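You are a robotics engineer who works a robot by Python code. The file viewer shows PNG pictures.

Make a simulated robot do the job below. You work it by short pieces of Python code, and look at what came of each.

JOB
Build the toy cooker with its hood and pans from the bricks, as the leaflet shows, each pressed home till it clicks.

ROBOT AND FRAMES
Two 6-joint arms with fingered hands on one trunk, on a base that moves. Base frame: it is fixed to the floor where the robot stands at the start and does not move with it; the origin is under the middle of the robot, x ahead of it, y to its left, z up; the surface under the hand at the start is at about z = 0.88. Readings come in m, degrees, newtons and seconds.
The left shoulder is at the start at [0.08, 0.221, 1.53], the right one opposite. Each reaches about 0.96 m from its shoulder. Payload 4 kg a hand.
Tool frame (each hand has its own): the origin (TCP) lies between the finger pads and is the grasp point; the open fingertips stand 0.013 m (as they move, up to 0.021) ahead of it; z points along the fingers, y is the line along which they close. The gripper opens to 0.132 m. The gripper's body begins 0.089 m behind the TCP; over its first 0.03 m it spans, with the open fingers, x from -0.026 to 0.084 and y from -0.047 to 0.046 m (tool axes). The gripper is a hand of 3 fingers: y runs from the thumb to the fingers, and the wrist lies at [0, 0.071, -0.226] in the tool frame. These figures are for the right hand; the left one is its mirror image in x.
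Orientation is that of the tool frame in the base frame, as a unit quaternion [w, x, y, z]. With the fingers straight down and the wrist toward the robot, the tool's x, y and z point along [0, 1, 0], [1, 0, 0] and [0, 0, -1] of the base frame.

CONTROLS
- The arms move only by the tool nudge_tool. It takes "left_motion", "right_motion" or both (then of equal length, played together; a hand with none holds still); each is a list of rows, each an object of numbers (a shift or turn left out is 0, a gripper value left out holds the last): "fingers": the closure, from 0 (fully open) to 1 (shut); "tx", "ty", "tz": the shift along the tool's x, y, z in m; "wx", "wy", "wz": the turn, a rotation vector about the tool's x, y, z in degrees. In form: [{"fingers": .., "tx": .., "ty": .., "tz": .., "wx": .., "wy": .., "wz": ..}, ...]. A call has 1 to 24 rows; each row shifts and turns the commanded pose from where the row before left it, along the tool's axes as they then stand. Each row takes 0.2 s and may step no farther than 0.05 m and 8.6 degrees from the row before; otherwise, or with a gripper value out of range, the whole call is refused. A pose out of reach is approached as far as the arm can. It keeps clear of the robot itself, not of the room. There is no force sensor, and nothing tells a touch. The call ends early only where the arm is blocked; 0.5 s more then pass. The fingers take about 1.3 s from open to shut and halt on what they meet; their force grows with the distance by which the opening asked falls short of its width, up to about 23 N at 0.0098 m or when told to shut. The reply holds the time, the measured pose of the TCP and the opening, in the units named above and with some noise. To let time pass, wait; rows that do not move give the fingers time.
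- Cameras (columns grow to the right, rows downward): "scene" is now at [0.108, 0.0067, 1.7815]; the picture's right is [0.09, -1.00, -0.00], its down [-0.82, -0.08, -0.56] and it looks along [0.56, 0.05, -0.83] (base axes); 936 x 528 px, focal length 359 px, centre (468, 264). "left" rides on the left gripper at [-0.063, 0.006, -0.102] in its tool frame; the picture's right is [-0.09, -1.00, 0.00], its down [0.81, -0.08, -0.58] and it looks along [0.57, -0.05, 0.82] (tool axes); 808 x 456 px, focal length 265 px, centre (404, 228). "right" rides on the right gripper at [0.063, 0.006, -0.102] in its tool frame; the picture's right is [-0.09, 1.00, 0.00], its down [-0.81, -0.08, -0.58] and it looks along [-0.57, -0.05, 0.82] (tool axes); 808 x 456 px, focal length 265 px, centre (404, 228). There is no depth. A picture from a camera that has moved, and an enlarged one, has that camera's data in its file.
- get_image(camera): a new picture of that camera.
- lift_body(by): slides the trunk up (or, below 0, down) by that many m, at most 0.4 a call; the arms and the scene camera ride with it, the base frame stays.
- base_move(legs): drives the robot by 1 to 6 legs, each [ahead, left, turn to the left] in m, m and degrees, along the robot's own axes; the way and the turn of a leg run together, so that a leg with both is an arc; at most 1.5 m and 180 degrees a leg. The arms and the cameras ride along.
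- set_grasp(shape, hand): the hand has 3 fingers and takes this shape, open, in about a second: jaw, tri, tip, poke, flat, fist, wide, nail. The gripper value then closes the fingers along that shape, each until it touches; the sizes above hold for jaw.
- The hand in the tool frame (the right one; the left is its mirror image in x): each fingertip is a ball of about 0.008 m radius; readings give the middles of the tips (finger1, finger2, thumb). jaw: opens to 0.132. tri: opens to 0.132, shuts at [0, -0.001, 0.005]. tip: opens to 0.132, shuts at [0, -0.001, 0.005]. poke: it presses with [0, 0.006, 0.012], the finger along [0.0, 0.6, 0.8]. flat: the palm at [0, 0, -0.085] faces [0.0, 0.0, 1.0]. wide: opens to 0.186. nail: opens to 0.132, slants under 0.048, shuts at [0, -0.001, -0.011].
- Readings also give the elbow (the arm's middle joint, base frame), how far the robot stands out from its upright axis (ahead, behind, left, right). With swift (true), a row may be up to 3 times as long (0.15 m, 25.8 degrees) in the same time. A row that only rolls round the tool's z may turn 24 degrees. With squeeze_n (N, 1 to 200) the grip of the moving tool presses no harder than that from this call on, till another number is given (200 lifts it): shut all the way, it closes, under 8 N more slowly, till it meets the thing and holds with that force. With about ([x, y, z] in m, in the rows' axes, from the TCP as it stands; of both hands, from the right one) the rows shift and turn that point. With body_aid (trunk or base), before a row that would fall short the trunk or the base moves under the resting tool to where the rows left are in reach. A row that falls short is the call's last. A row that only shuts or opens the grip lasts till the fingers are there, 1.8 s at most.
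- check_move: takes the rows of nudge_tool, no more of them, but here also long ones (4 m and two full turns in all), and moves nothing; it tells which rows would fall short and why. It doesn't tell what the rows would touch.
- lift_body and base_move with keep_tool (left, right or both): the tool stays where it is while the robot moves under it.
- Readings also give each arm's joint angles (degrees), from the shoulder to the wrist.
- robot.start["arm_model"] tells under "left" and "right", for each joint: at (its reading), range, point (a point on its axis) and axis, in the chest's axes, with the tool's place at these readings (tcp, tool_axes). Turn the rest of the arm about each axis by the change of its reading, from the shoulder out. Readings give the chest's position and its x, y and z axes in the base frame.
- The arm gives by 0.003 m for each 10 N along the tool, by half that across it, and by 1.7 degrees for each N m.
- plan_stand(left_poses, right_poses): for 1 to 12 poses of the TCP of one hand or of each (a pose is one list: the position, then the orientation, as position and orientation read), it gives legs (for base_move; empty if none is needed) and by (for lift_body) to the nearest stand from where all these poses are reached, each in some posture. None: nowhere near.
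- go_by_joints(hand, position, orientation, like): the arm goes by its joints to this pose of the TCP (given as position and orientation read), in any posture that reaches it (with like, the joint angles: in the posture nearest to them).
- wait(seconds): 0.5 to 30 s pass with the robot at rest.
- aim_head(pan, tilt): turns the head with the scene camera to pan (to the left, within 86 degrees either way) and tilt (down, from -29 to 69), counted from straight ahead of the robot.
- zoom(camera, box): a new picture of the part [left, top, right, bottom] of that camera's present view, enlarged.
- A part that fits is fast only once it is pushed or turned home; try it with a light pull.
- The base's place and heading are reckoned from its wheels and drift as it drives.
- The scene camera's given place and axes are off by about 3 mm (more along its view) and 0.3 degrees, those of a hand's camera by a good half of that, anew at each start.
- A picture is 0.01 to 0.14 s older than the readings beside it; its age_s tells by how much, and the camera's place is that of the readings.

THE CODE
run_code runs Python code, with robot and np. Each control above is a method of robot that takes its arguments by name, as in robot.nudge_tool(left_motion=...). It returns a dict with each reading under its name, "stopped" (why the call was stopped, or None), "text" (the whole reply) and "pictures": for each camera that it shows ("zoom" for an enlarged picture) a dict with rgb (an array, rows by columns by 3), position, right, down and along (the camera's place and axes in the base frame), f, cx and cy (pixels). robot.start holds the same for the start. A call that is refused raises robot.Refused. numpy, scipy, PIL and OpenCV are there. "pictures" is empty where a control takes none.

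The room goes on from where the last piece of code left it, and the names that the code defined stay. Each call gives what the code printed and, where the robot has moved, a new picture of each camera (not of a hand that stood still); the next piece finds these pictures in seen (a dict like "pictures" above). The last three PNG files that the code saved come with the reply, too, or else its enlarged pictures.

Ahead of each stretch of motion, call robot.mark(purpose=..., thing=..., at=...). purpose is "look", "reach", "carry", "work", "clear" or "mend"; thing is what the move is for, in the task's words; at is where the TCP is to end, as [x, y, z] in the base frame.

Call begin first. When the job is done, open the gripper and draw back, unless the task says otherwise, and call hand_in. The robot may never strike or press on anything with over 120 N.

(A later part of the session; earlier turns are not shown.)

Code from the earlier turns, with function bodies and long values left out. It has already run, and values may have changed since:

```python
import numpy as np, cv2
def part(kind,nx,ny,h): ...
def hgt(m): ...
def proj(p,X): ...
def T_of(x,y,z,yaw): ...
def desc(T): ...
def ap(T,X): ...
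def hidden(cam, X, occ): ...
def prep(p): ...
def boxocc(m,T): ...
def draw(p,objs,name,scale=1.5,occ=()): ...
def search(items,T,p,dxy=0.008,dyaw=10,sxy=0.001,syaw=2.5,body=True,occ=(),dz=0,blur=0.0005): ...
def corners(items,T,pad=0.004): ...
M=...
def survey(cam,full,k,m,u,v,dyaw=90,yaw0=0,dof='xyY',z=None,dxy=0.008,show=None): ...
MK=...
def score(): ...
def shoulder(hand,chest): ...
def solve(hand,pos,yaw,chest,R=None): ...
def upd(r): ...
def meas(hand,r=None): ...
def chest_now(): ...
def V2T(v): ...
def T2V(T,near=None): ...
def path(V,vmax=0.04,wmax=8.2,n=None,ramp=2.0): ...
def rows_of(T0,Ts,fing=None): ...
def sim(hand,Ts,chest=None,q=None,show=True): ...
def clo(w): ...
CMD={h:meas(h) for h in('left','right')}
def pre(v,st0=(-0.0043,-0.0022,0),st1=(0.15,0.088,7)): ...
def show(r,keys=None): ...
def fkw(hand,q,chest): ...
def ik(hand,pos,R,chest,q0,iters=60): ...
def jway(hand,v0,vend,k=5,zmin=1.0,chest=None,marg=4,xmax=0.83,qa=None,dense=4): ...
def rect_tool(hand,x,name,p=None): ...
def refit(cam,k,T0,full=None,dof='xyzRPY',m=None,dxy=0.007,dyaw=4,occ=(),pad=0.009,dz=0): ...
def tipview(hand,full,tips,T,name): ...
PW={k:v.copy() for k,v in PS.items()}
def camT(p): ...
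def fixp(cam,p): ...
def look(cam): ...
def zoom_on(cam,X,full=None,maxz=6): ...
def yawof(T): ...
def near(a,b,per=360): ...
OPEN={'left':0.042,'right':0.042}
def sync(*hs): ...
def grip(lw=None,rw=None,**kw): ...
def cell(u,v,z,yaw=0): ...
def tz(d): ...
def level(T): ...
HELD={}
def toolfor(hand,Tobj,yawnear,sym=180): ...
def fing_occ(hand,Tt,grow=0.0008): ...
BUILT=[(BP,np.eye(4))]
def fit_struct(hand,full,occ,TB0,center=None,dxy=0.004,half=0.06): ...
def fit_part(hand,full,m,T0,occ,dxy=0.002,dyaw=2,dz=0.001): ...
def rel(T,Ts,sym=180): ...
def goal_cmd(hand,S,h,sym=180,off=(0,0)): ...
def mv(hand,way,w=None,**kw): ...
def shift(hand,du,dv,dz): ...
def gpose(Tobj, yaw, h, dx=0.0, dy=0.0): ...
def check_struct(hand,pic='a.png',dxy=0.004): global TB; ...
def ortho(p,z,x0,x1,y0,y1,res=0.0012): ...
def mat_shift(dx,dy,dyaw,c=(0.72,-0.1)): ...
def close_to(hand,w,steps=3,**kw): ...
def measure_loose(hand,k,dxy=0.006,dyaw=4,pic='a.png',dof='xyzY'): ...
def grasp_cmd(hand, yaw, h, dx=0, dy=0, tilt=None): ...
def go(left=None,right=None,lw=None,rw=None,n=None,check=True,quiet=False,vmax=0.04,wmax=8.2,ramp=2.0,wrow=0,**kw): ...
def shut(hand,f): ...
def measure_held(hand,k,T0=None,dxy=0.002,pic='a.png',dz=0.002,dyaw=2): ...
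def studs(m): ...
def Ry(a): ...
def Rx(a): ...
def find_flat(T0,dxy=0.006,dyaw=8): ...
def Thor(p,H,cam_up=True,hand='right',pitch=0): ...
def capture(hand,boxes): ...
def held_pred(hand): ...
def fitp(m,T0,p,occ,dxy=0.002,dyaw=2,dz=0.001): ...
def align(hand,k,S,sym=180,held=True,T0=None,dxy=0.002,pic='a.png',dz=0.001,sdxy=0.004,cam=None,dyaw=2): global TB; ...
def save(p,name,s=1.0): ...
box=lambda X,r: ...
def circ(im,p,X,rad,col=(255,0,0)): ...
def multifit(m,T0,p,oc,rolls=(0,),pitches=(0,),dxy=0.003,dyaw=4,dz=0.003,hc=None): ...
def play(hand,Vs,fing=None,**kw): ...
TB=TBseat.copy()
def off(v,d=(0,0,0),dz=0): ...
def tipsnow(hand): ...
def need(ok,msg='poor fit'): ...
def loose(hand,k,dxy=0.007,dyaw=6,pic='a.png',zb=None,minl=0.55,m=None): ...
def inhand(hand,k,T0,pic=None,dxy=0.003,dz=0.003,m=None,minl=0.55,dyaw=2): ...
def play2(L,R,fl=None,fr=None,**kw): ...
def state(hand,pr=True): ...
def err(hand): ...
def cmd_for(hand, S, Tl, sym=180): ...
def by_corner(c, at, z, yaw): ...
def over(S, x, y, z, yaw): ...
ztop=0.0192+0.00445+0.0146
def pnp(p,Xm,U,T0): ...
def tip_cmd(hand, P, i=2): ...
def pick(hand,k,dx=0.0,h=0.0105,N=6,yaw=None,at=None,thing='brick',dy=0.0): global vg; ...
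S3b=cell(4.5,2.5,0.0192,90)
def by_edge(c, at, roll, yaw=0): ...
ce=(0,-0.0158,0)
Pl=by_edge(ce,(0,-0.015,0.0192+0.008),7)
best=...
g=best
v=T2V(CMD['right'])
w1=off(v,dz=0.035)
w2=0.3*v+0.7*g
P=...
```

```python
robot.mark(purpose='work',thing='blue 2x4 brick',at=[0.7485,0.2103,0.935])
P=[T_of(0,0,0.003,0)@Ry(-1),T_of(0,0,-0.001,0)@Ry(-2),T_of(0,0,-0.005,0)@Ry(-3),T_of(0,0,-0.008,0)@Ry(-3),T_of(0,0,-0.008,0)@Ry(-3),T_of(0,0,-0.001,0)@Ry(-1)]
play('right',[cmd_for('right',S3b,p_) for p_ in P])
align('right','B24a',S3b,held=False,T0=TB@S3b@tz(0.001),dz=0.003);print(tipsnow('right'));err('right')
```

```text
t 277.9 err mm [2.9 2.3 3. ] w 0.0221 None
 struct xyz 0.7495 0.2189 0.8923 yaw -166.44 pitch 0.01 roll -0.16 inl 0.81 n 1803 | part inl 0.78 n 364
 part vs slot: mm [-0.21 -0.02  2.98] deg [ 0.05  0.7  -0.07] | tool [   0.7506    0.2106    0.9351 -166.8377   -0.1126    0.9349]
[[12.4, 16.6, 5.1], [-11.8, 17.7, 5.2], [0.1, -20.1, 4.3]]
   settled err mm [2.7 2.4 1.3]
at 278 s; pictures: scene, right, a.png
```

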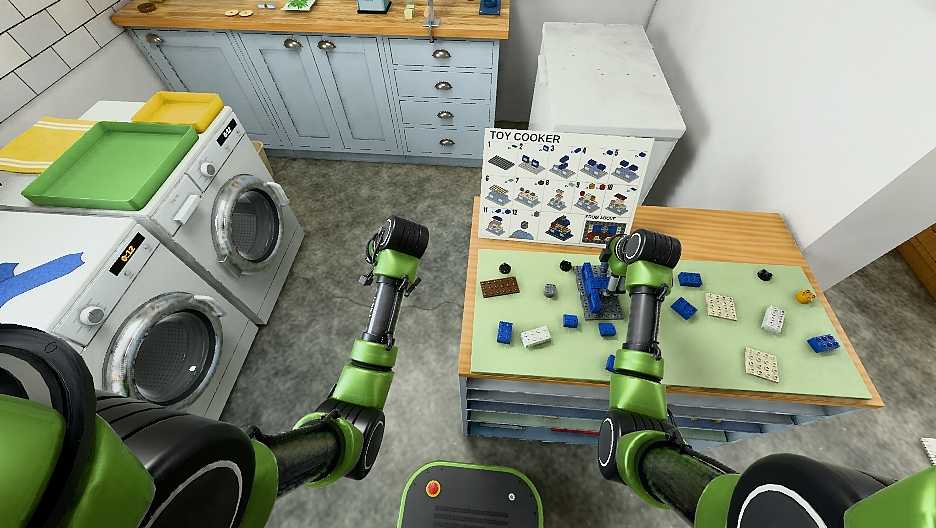

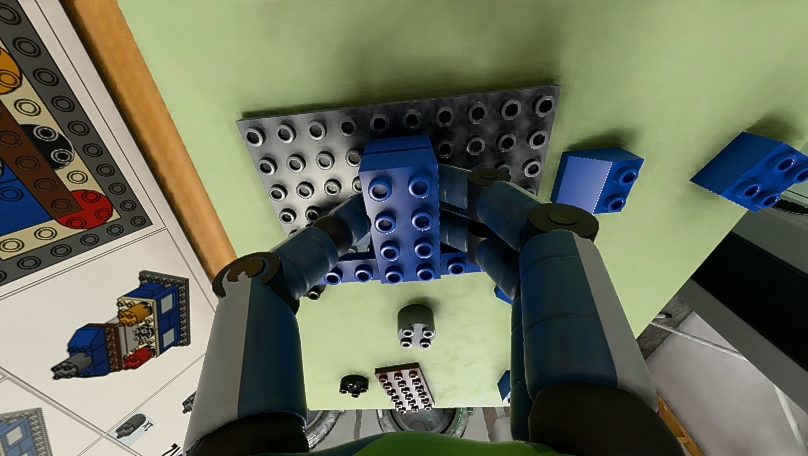

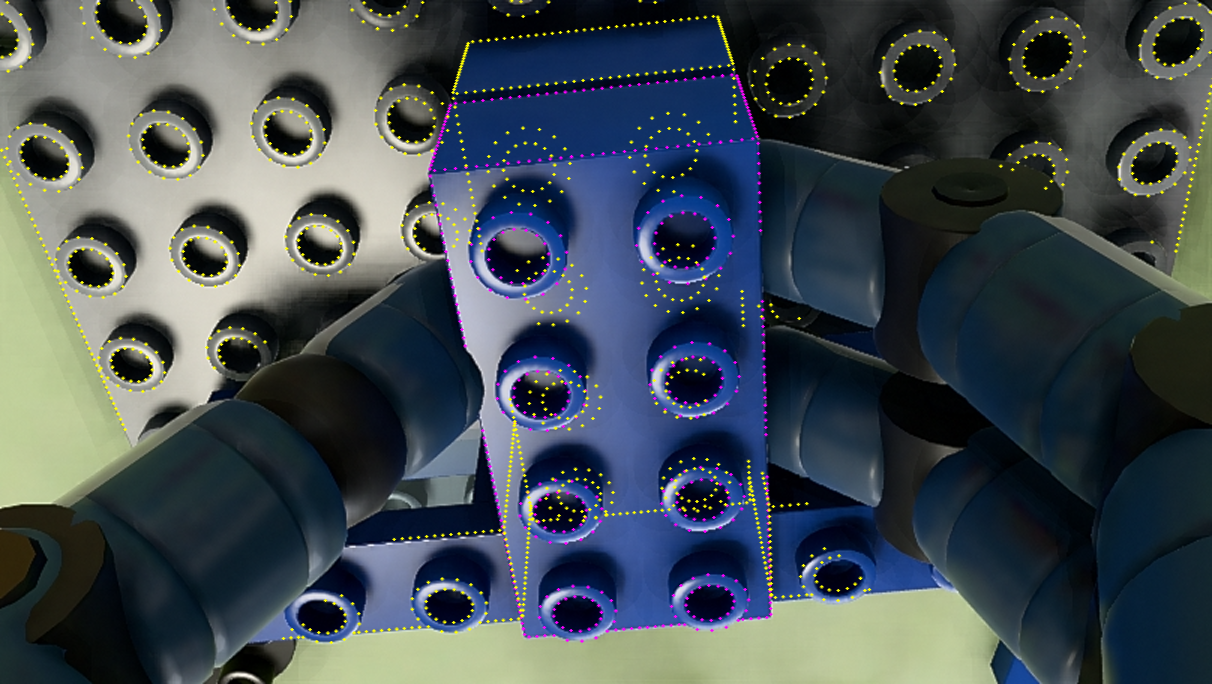

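```python
def over2(S,x,y,z,yaw,hand='right'):
    # as over, with the hand's present error (picture's tool pose against the command) left out in x, y
    return over(S,x,y,z,yaw)
yw=yawof(TB);v=T2V(CMD['right'])
pr=off(over(S3b,0.0,0,ztop,yw),(-0.001,-0.002,0))
rows=[off(v,dz=0.001),off(v,dz=0.004),off(v,dz=0.018),off(pr,dz=0.009),off(pr,dz=0.009),off(pr,dz=0.007),off(pr,dz=0.0),off(pr,dz=-0.007),off(pr,dz=-0.012),off(pr,dz=-0.012),off(pr,dz=-0.003),off(pr,dz=0.012)]
f=[None]*len(rows);f[0]=clo(0.040);f[3]=clo(0.003)
play('right',rows,fing=f,squeeze_n=200);OPEN['right']=0.003
align('right','B24a',S3b,held=False,T0=TB@S3b@tz(0.0005),dz=0.002);print(tipsnow('right'))
```

```text
t 281.7 err mm [ 1.7  1.5 -0.5] w 0.0032 None
 struct xyz 0.7497 0.2185 0.8912 yaw -166.59 pitch 0.04 roll -0.05 inl 0.85 n 2569 | part inl 0.86 n 182
 part vs slot: mm [0.04 0.13 1.71] deg [ 1.2  -2.27 -0.13] | tool [   0.75      0.2195    0.9664 -166.3306    0.1201   -0.0408]
[[11.9, 8.3, 4.9], [-12.0, 10.6, 5.3], [0.3, -8.1, 2.5]]
at 282 s; pictures: scene, right, a.png
```

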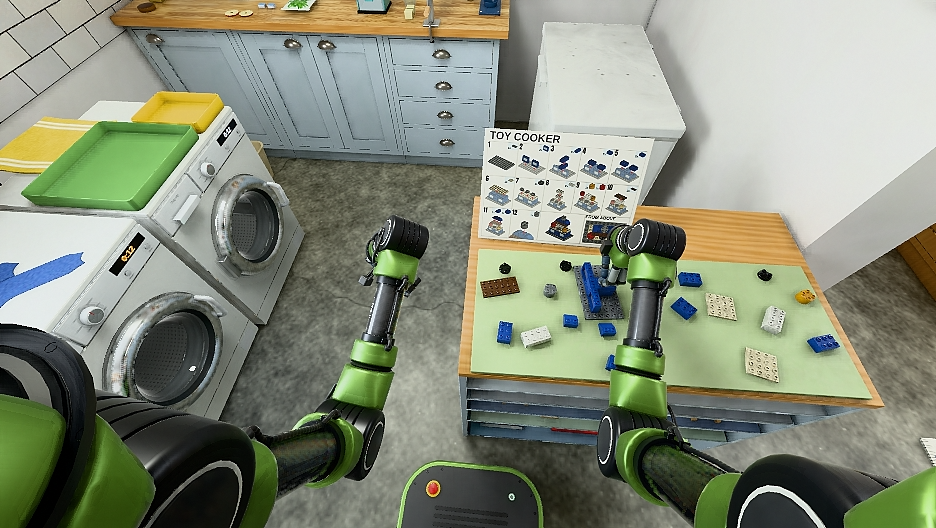

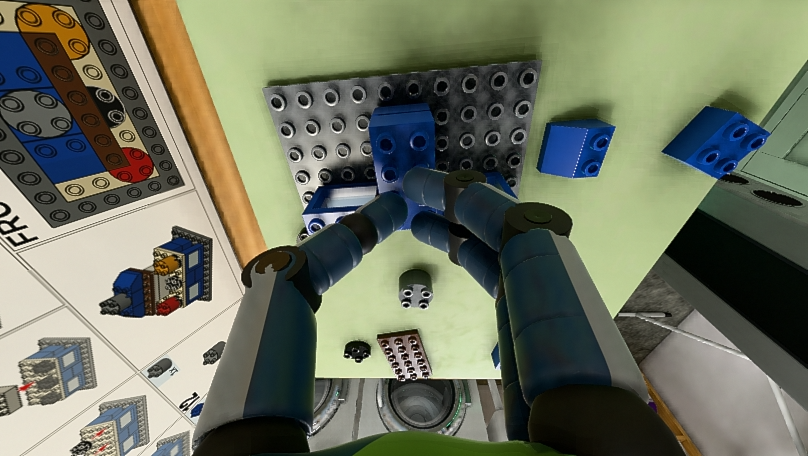

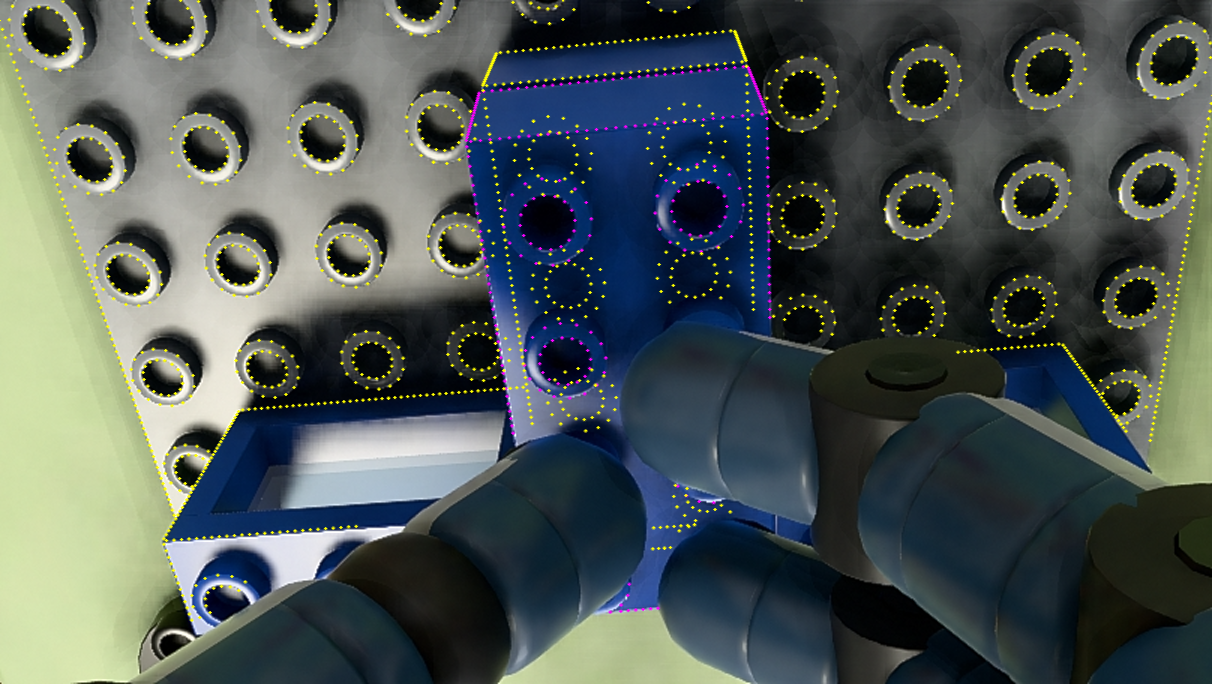

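```python
pr=off(over(S3b,0.010,0,ztop,yawof(TB)),(-0.001,-0.002,0))
play('right',[off(pr,dz=0.005),off(pr,dz=-0.003),off(pr,dz=-0.010),off(pr,dz=-0.014),off(pr,dz=-0.014),off(pr,dz=-0.004),off(pr,dz=0.012)])
align('right','B24a',S3b,held=False,T0=TB@S3b@tz(0.0005),dz=0.002);print(tipsnow('right'))
```

```text
t 283.9 err mm [ 2.  -0.1  0.6] w 0.0026 None
 struct xyz 0.7498 0.2183 0.8933 yaw -166.61 pitch -0.01 roll -0.07 inl 0.86 n 2152 | part inl 0.85 n 180
 part vs slot: mm [-0.19 -0.19  0.55] deg [-1.45  0.74  0.  ] | tool [   0.752     0.2075    0.9678 -166.8382   -0.0249   -0.0412]
[[12.0, 9.9, 5.8], [-12.0, 10.6, 5.3], [0.3, -10.5, 4.0]]
at 284 s; pictures: scene, right, a.png
```

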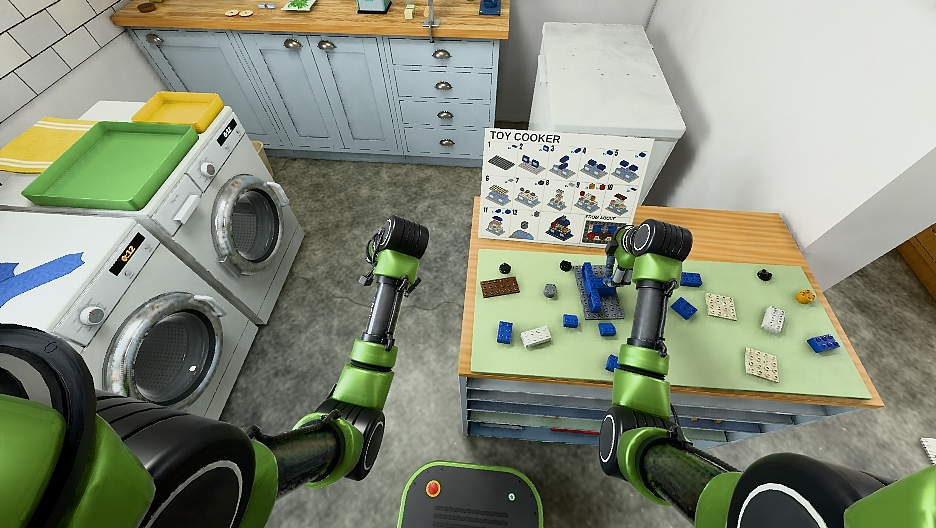

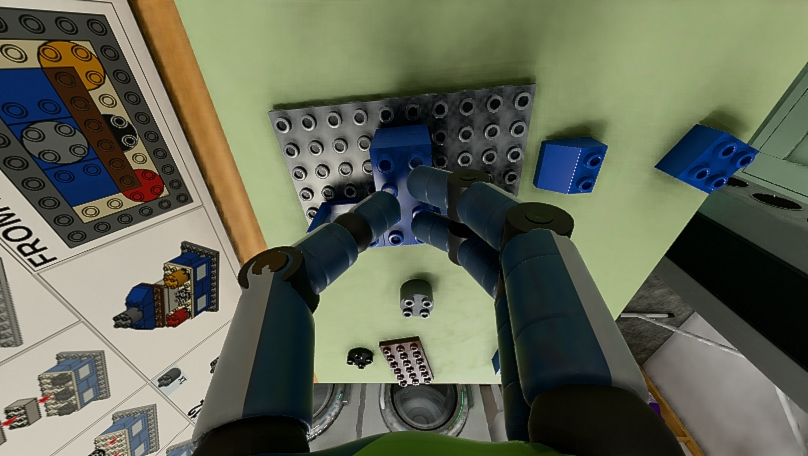

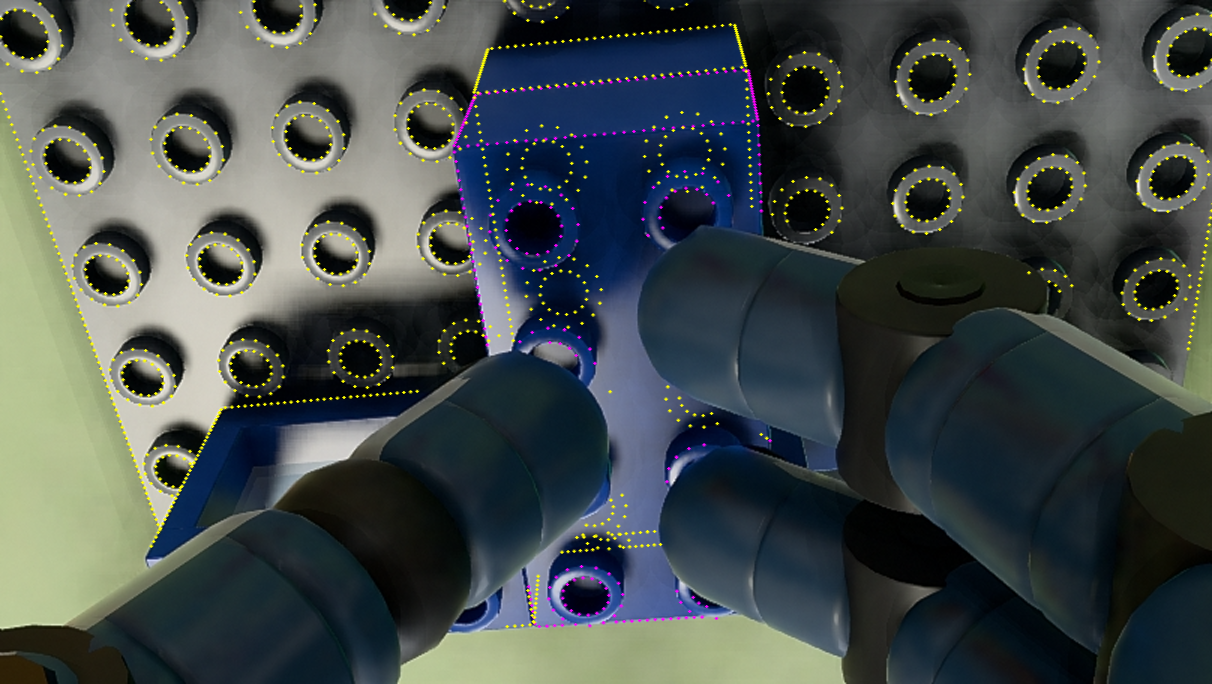

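```python
pr=off(over(S3b,-0.003,-0.002,ztop,yawof(TB)),(-0.0015,-0.001,0))
play('right',[off(pr,dz=0.005),off(pr,dz=-0.004),off(pr,dz=-0.012),off(pr,dz=-0.016),off(pr,dz=-0.016),off(pr,dz=-0.005),off(pr,(0,0.004,0),dz=0.014)])
align('right','B24a',S3b,held=False,T0=TB@S3b@tz(0.0005),dz=0.002);print(tipsnow('right'))
```

```text
t 286.6 err mm [2.6 2.9 3.4] w 0.002 None
 struct xyz 0.7507 0.2177 0.8925 yaw -166.71 pitch -0.09 roll -0.01 inl 0.81 n 2773 | part inl 0.83 n 265
 part vs slot: mm [0.03 0.06 0.36] deg [ 0.11  0.06 -0.08] | tool [   0.7487    0.2256    0.9732 -166.8928   -0.0417    0.0007]
[[12.0, 9.9, 5.8], [-12.0, 10.6, 5.3], [0.3, -10.5, 4.1]]
at 287 s; pictures: scene, right, a.png
```

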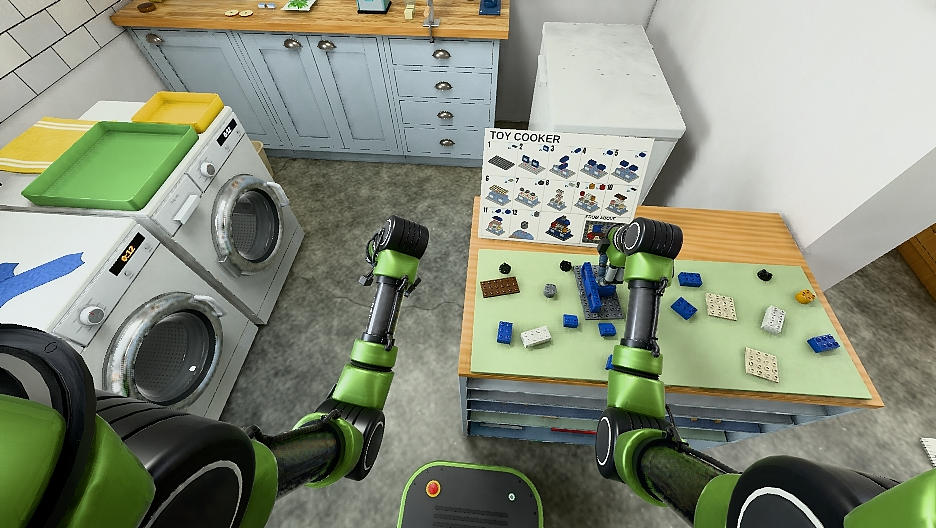

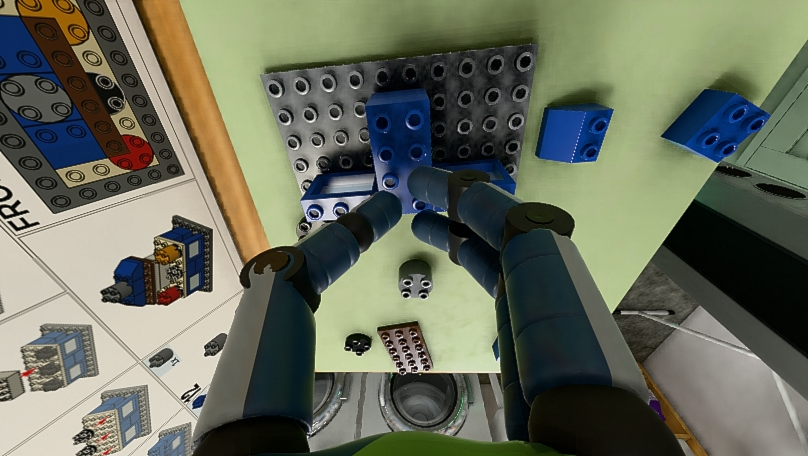

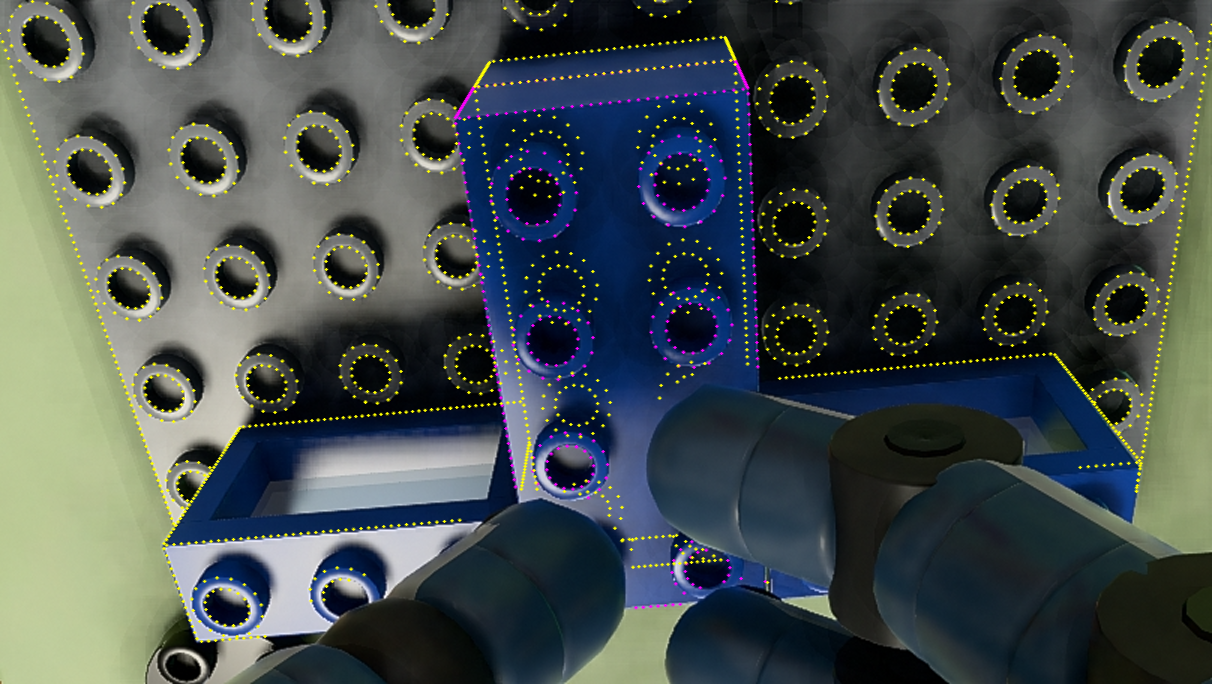

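```python
BUILT.append((M[MK['B24a']],S3b))
S4f=cell(2,3.5,0,0);S4n=cell(7,3.5,0,0);S5f=cell(2,3.5,0.0192,0);S5n=cell(7,3.5,0.0192,0)
ch=np.array(chest_now(),float);print(ch)
def best(hand,p,yaws,c): return max((round(float(solve(hand,np.array(p),y,c)[1]),0),y) for y in yaws)
hd=np.radians(6.4)
for dl in (0,-0.2,-0.35,-0.45):
  for cz in (1.455,1.52,1.58):
    c=ch.copy();c[0]+=-np.sin(hd)*dl;c[1]+=np.cos(hd)*dl;c[2]=cz
    out=[]
    for k,yy in (('B23d',[-88]),('B23a',[-174]),('B23b',[-41]),('B23c',[-157]),('T1',[-92]),('T2',[-99]),('Wh1',[-115]),('K3',[-128]),('Y',[-110])):
        out.append((k,best('right',np.r_[PW[k][:2,3],0.907],yy,c)[0]))
    for S in (S4f,S4n): out.append(best('right',np.r_[(TB@S)[:2,3],0.92],[-76.6],c)[0])
    print(dl,cz,out)
```

```text
[0.1254     0.4299     1.4539     6.58632297]
0 1.455 [('B23d', 26.0), ('B23a', 28.0), ('B23b', -6.0), ('B23c', -27.0), ('T1', -9.0), ('T2', 1.0), ('Wh1', -29.0), ('K3', -96.0), ('Y', -115.0), 10.0, 2.0]
0 1.52 [('B23d', 35.0), ('B23a', 14.0), ('B23b', -9.0), ('B23c', -50.0), ('T1', -30.0), ('T2', 13.0), ('Wh1', -50.0), ('K3', -119.0), ('Y', -137.0), 18.0, 10.0]
0 1.58 [('B23d', 43.0), ('B23a', -16.0), ('B23b', -32.0), ('B23c', -76.0), ('T1', -53.0), ('T2', -12.0), ('Wh1', -74.0), ('K3', -144.0), ('Y', -161.0), -8.0, 20.0]
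-0.2 1.455 [('B23d', 40.0), ('B23a', 5.0), ('B23b', -12.0), ('B23c', 35.0), ('T1', 10.0), ('T2', -0.0), ('Wh1', 17.0), ('K3', -15.0), ('Y', -24.0), 21.0, 15.0]
-0.2 1.52 [('B23d', 41.0), ('B23a', 7.0), ('B23b', -1.0), ('B23c', 33.0), ('T1', 19.0), ('T2', 8.0), ('Wh1', 26.0), ('K3', -38.0), ('Y', -45.0), 23.0, 23.0]
-0.2 1.58 [('B23d', 31.0), ('B23a', 11.0), ('B23b', 13.0), ('B23c', 21.0), ('T1', 13.0), ('T2', 16.0), ('Wh1', 12.0), ('K3', -63.0), ('Y', -69.0), -1.0, 31.0]
-0.35 1.455 [('B23d', 27.0), ('B23a', -2.0), ('B23b', -5.0), ('B23c', 37.0), ('T1', 17.0), ('T2', 10.0), ('Wh1', 22.0), ('K3', 24.0), ('Y', 24.0), 24.0, 28.0]
-0.35 1.52 [('B23d', 14.0), ('B23a', -0.0), ('B23b', 5.0), ('B23c', 47.0), ('T1', 25.0), ('T2', 18.0), ('Wh1', 30.0), ('K3', 8.0), ('Y', 11.0), 7.0, 34.0]
-0.35 1.58 [('B23d', -17.0), ('B23a', 1.0), ('B23b', 17.0), ('B23c', 41.0), ('T1', 27.0), ('T2', 26.0), ('Wh1', 33.0), ('K3', -22.0), ('Y', -18.0), -21.0, 23.0]
-0.45 1.455 [('B23d', -18.0), ('B23a', 11.0), ('B23b', 3.0), ('B23c', 30.0), ('T1', 24.0), ('T2', 20.0), ('Wh1', 28.0), ('K3', 32.0), ('Y', 25.0), -2.0, 33.0]
-0.45 1.52 [('B23d', -43.0), ('B23a', 14.0), ('B23b', 13.0), ('B23c', 35.0), ('T1', 32.0), ('T2', 28.0), ('Wh1', 36.0), ('K3', 20.0), ('Y', 26.0), -22.0, 22.0]
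-0.45 1.58 [('B23d', -71.0), ('B23a', 20.0), ('B23b', 12.0), ('B23c', 41.0), ('T1', 29.0), ('T2', 36.0), ('Wh1', 38.0), ('K3', -6.0), ('Y', 10.0), -47.0, -1.0]
at 287 s; pictures: none, as the robot has not moved
```

```python
g=gpose(PW['B23d'],yawof(PW['B23d'])-90,0.0105);print(g)
robot.mark(purpose='reach',thing='blue 2x3 brick',at=g[:3].round(3).tolist())
v=T2V(CMD['right']);w1=0.8*v+0.2*g;w1[2]=0.975;w2=0.1*v+0.9*g;w2[2]=0.955
mv('right',[w1,w2,off(g,dz=0.024)],w=0.040,wrow=2)
T=loose('right','B23d',dxy=0.006,dyaw=4,minl=0.6);err('right')
```

```text
[  0.5825   0.4376   0.9072 -88.2      0.       0.    ]
 t 289.8 right 11 rows; meas [  0.5847   0.4405   0.9316 -88.1667   0.1182  -0.2273] err mm [2.2 2.9 0.4] w 0.039 chest z 1.4539
  B23d xyz 0.5833 0.4371 0.8914 yaw 1.36 pitch 0.00 roll 0.00 | tool xyz -0.0007 0.0030 0.0403 yaw 0.42 pitch -0.23 roll 179.77 inl 0.85
   settled err mm [1.2 2.3 0.6]
at 290 s; pictures: scene, right, a.png
```

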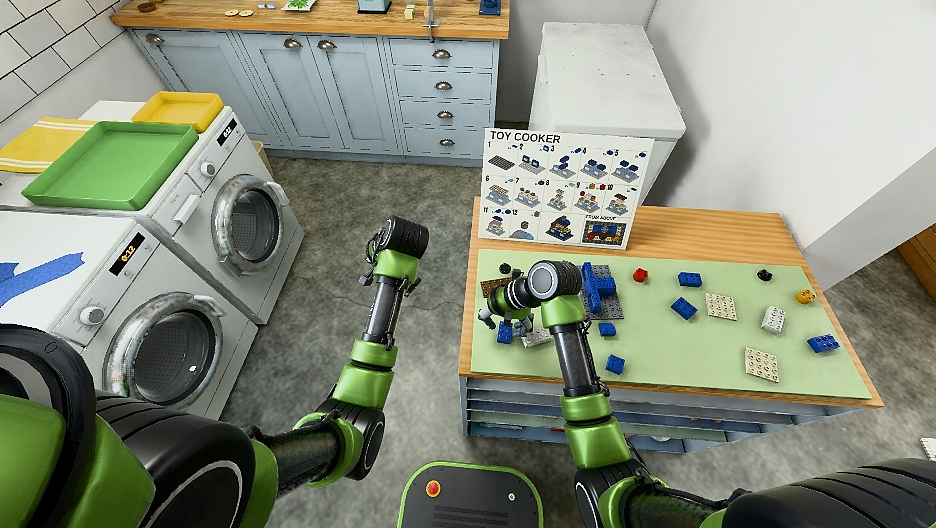

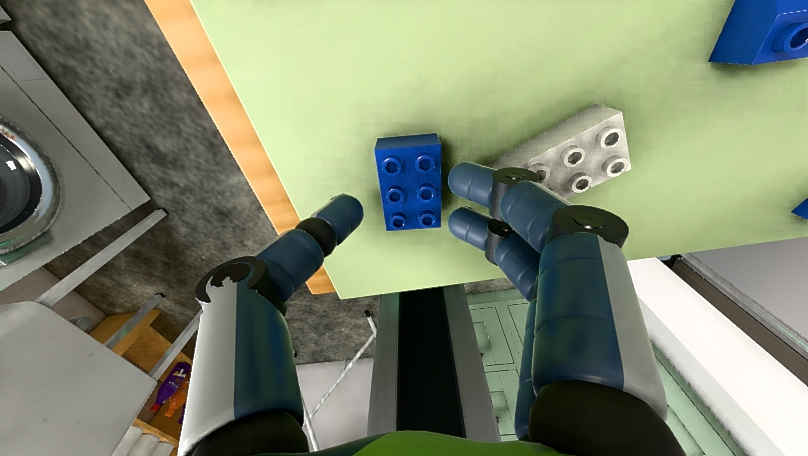

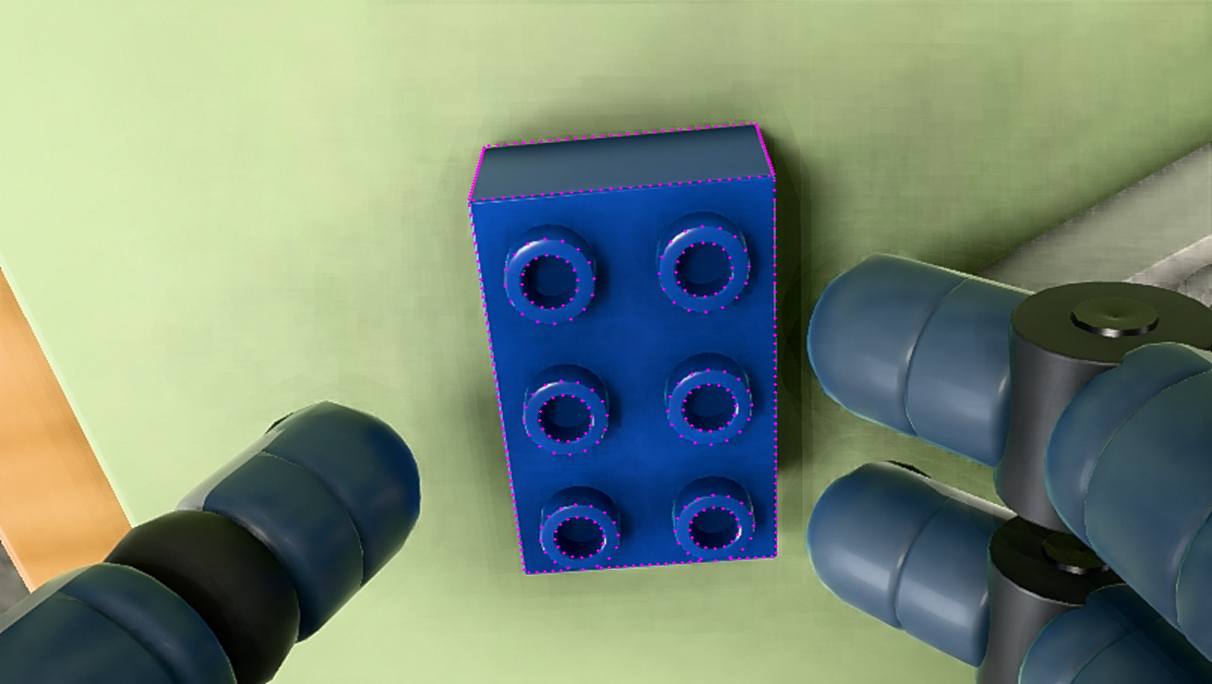

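```python
T=pick('right','B23d',dy=-0.0005,thing='blue 2x3 brick',at=[0.79,0.2,0.92])
```

```text
t 290.9 err mm [2.  1.5 0.8] w 0.0394 None
 t 292.2 w 0.0205 tips [[0.0121, 0.0184, 0.0062], [-0.0118, 0.0201, 0.0064], [0.0004, -0.0214, 0.0053]] gap 0.0236 None
 world xyz 0.5825 0.4374 0.8902 yaw 4.35 pitch 0.51 roll -0.02 | tool xyz -0.0004 -0.0014 0.0175 yaw -3.07 pitch -0.31 roll -179.63 inl 0.88 [[12.1, 18.4, 6.2], [-11.8, 20.1, 6.4], [0.4, -21.4, 5.3]]
   settled err mm [1.  1.  1.3]
 t 293.2 err mm [1.2 0.7 1.1] w 0.0189 None
 world xyz 0.5825 0.4369 0.8978 yaw 4.52 pitch 0.62 roll 0.58 | tool xyz -0.0004 -0.0006 0.0176 yaw -3.22 pitch -0.30 roll -179.07 inl 0.90 [[12.7, 18.0, 5.7], [-11.5, 20.0, 6.2], [0.0, -19.7, 4.2]]
   settled err mm [1.1 1.3 0. ]
at 293 s; pictures: scene, right, b.png, a.png
```

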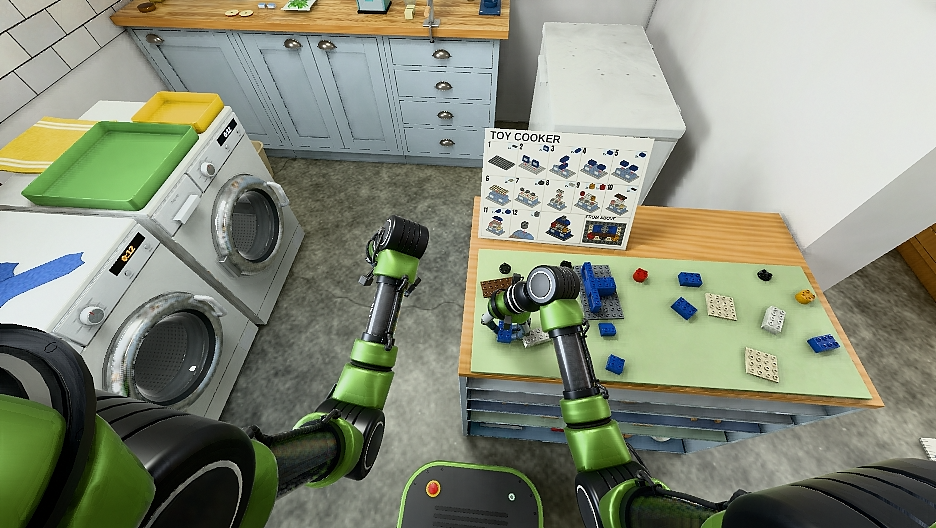

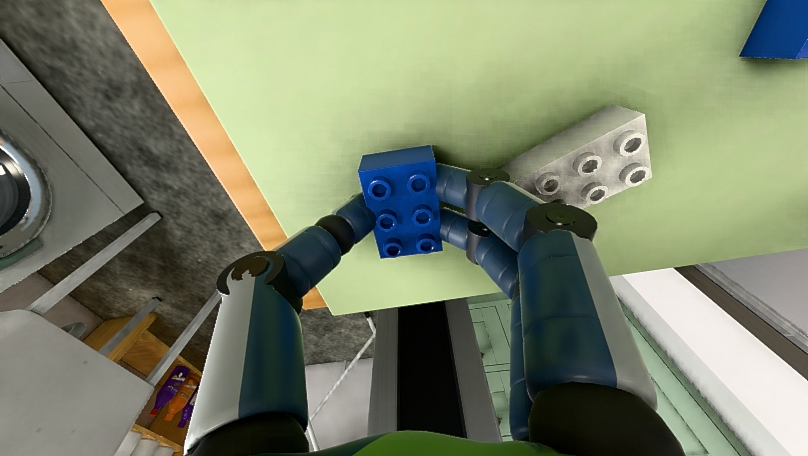

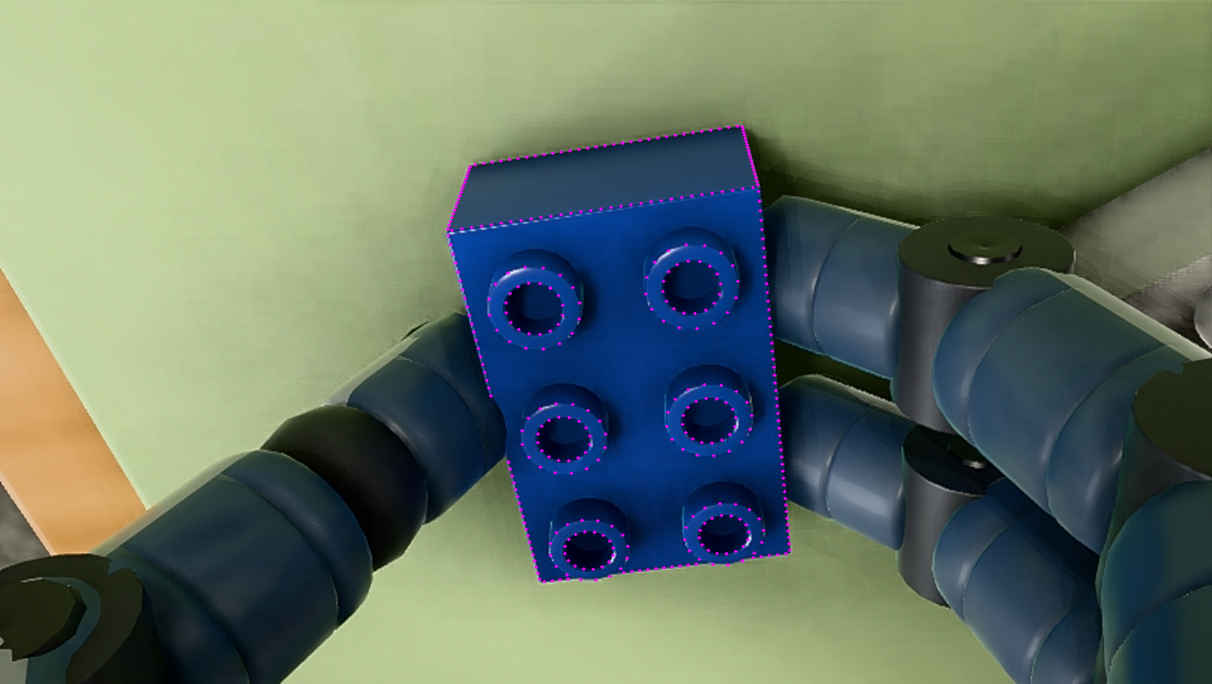

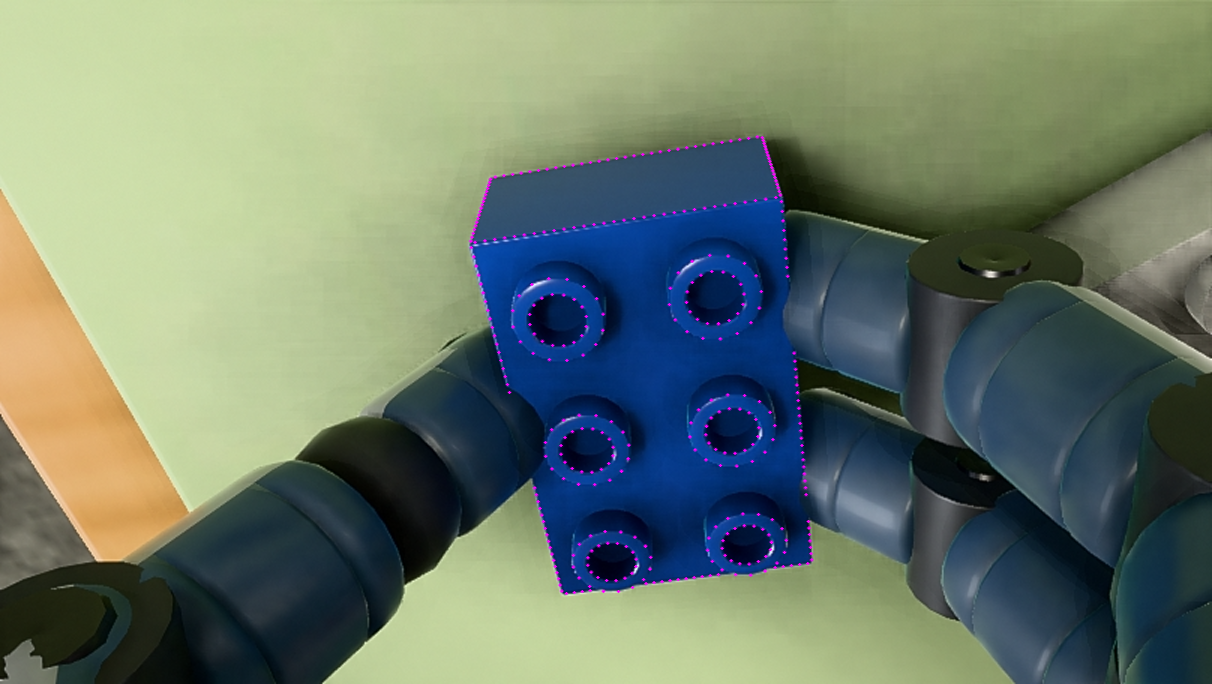

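```python
r=upd(robot.lift_body(by=0.075));print(r['clock'],r['stopped'],r['chest position'])
r=upd(robot.base_move(legs=[[0,-0.21,0]]));print(r['clock'],r['stopped'],r['robot x, y, heading'],r['chest position'])
def sync2(*hs):
    for h in hs or ('left','right'):
        CMD[h]=look(h)['tool'].copy();u,s,vt=np.linalg.svd(CMD[h][:3,:3]);CMD[h][:3,:3]=u@vt
sync2()
T=inhand('right','B23d',CMD['right']@HELD['right'],dxy=0.002,dz=0.002,minl=0.5)
ps=look('scene');p=zoom_on('scene',corners(BUILT,TB,0.02),ps);draw(p,[(BUILT,TB)],'a.png')
```

```text
294.6 None [0.125, 0.4315, 1.5275]
296.5 None [0.1454, 0.2188, 6.5] [0.1484, 0.2243, 1.5256]
 world xyz 0.6061 0.2272 0.9733 yaw 4.37 pitch 0.62 roll 0.31 | tool xyz -0.0004 -0.0006 0.0176 yaw -3.19 pitch -0.32 roll -179.02 inl 0.88 [[12.7, 18.0, 5.7], [-11.5, 20.0, 6.2], [0.0, -19.7, 4.2]]
at 296 s; pictures: scene, right, left, a.png
```

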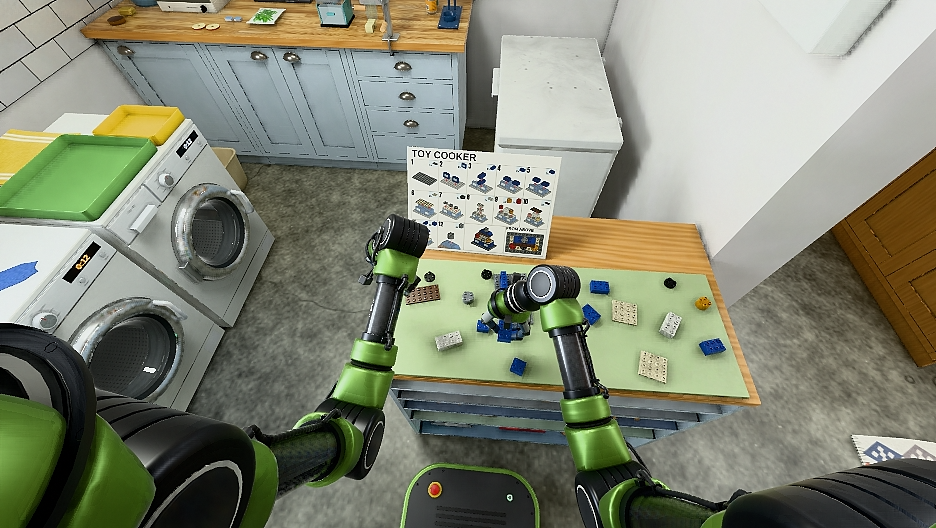

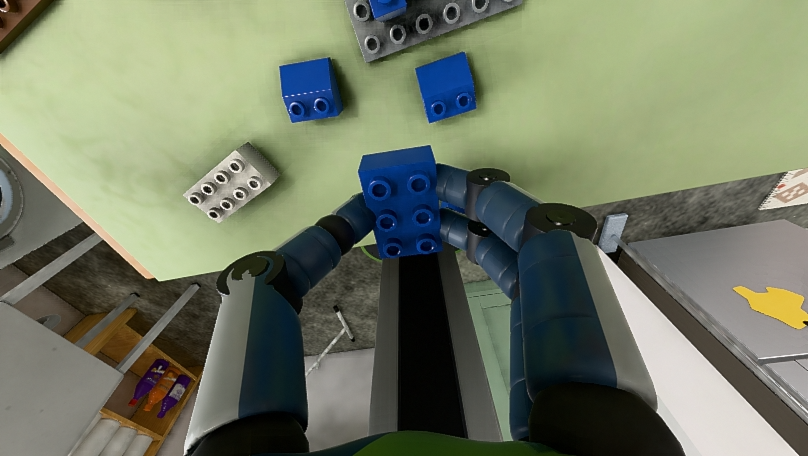

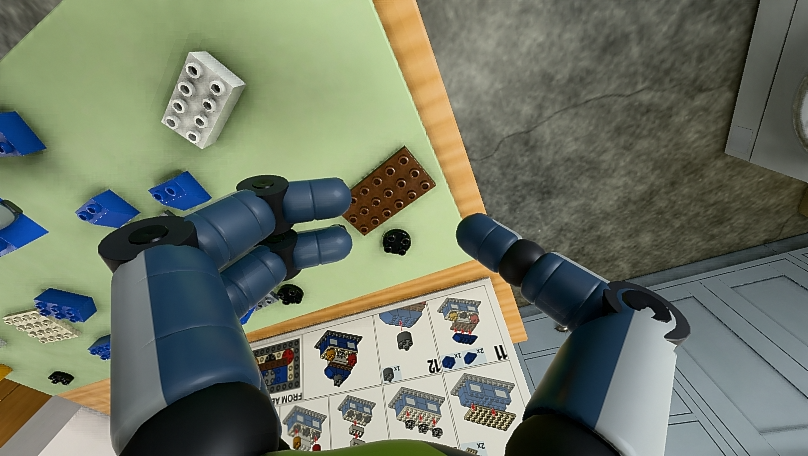

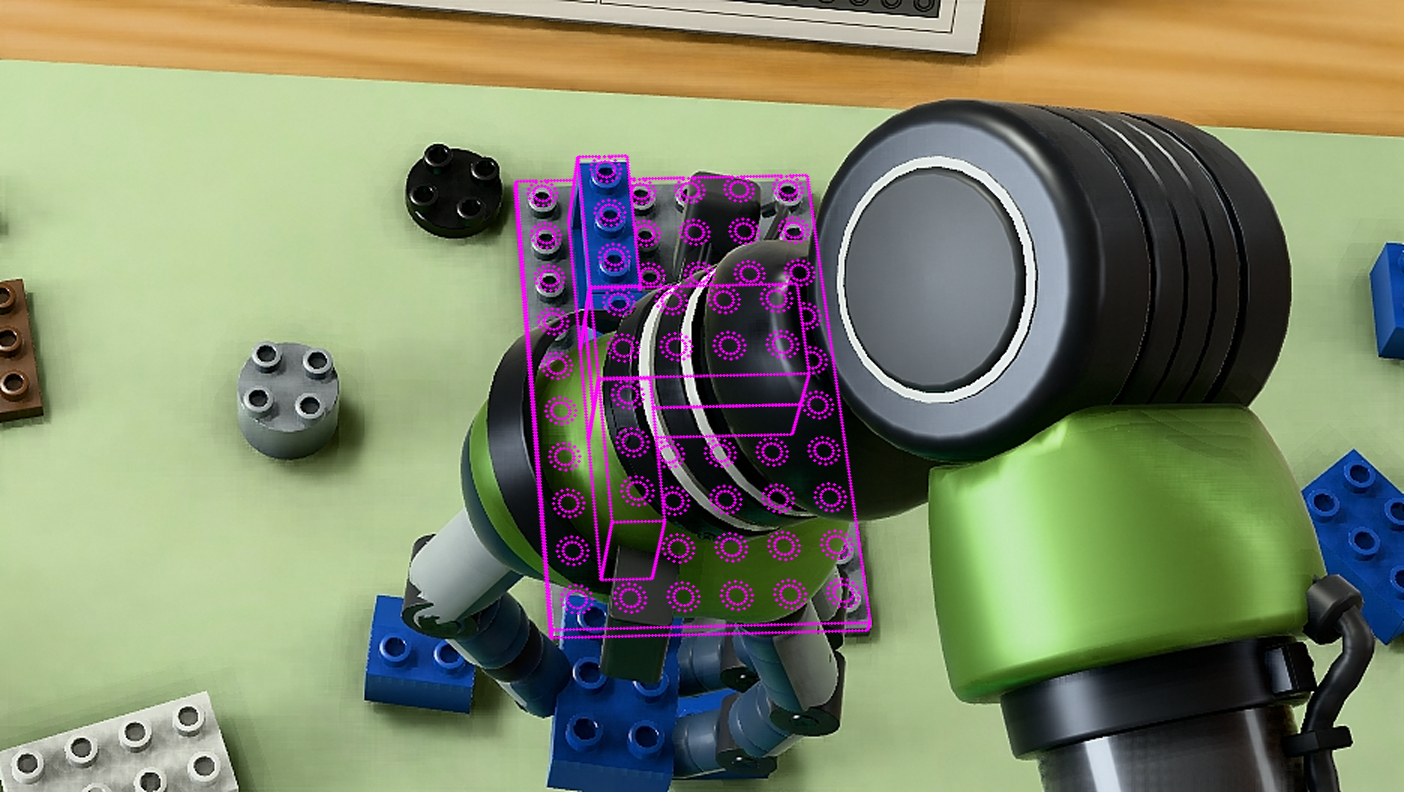

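```python
def tool_for(hand,Tobj,yawnear,sym=180): return toolfor(hand,Tobj,yawnear,sym)
g=toolfor('right',TB@S4n@T_of(0.007,0.017,0.016,0),-77);print(g)
robot.mark(purpose='carry',thing='blue 2x3 brick',at=toolfor('right',TB@S4n@T_of(0,0.012,0.0045,0),-77)[:3].round(3).tolist())
v=T2V(CMD['right']);w1=0.25*v+0.75*g;w1[2]=0.962
mv('right',[w1,g])
TBold=TB.copy()
align('right','B23d',S4n,sdxy=0.006);err('right')
```

```text
[  0.71296369   0.17448521   0.93175858 -79.89384112  -0.8846926   -0.44615359]
 t 298.6 right 5 rows; meas [  0.7118   0.1715   0.931  -80.13    -0.7599  -0.5258] err mm [-1.2 -3.  -0.8] w 0.0189 chest z 1.5268
 in-hand change [ 0.07  0.03 -0.06  0.04 -0.12  0.05]
 struct xyz 0.7497 0.2203 0.8927 yaw -166.54 pitch -0.05 roll 0.04 inl 0.75 n 1615 | part inl 0.88 n 283
 part vs slot: mm [ 8.28 21.93 15.72] deg [-0.23  0.23 -0.34] | tool [  0.7119   0.1718   0.9318 -80.1171  -0.7236  -0.5468]
   settled err mm [-1.1 -2.7  0. ]
at 299 s; pictures: scene, right, left, a.png
```

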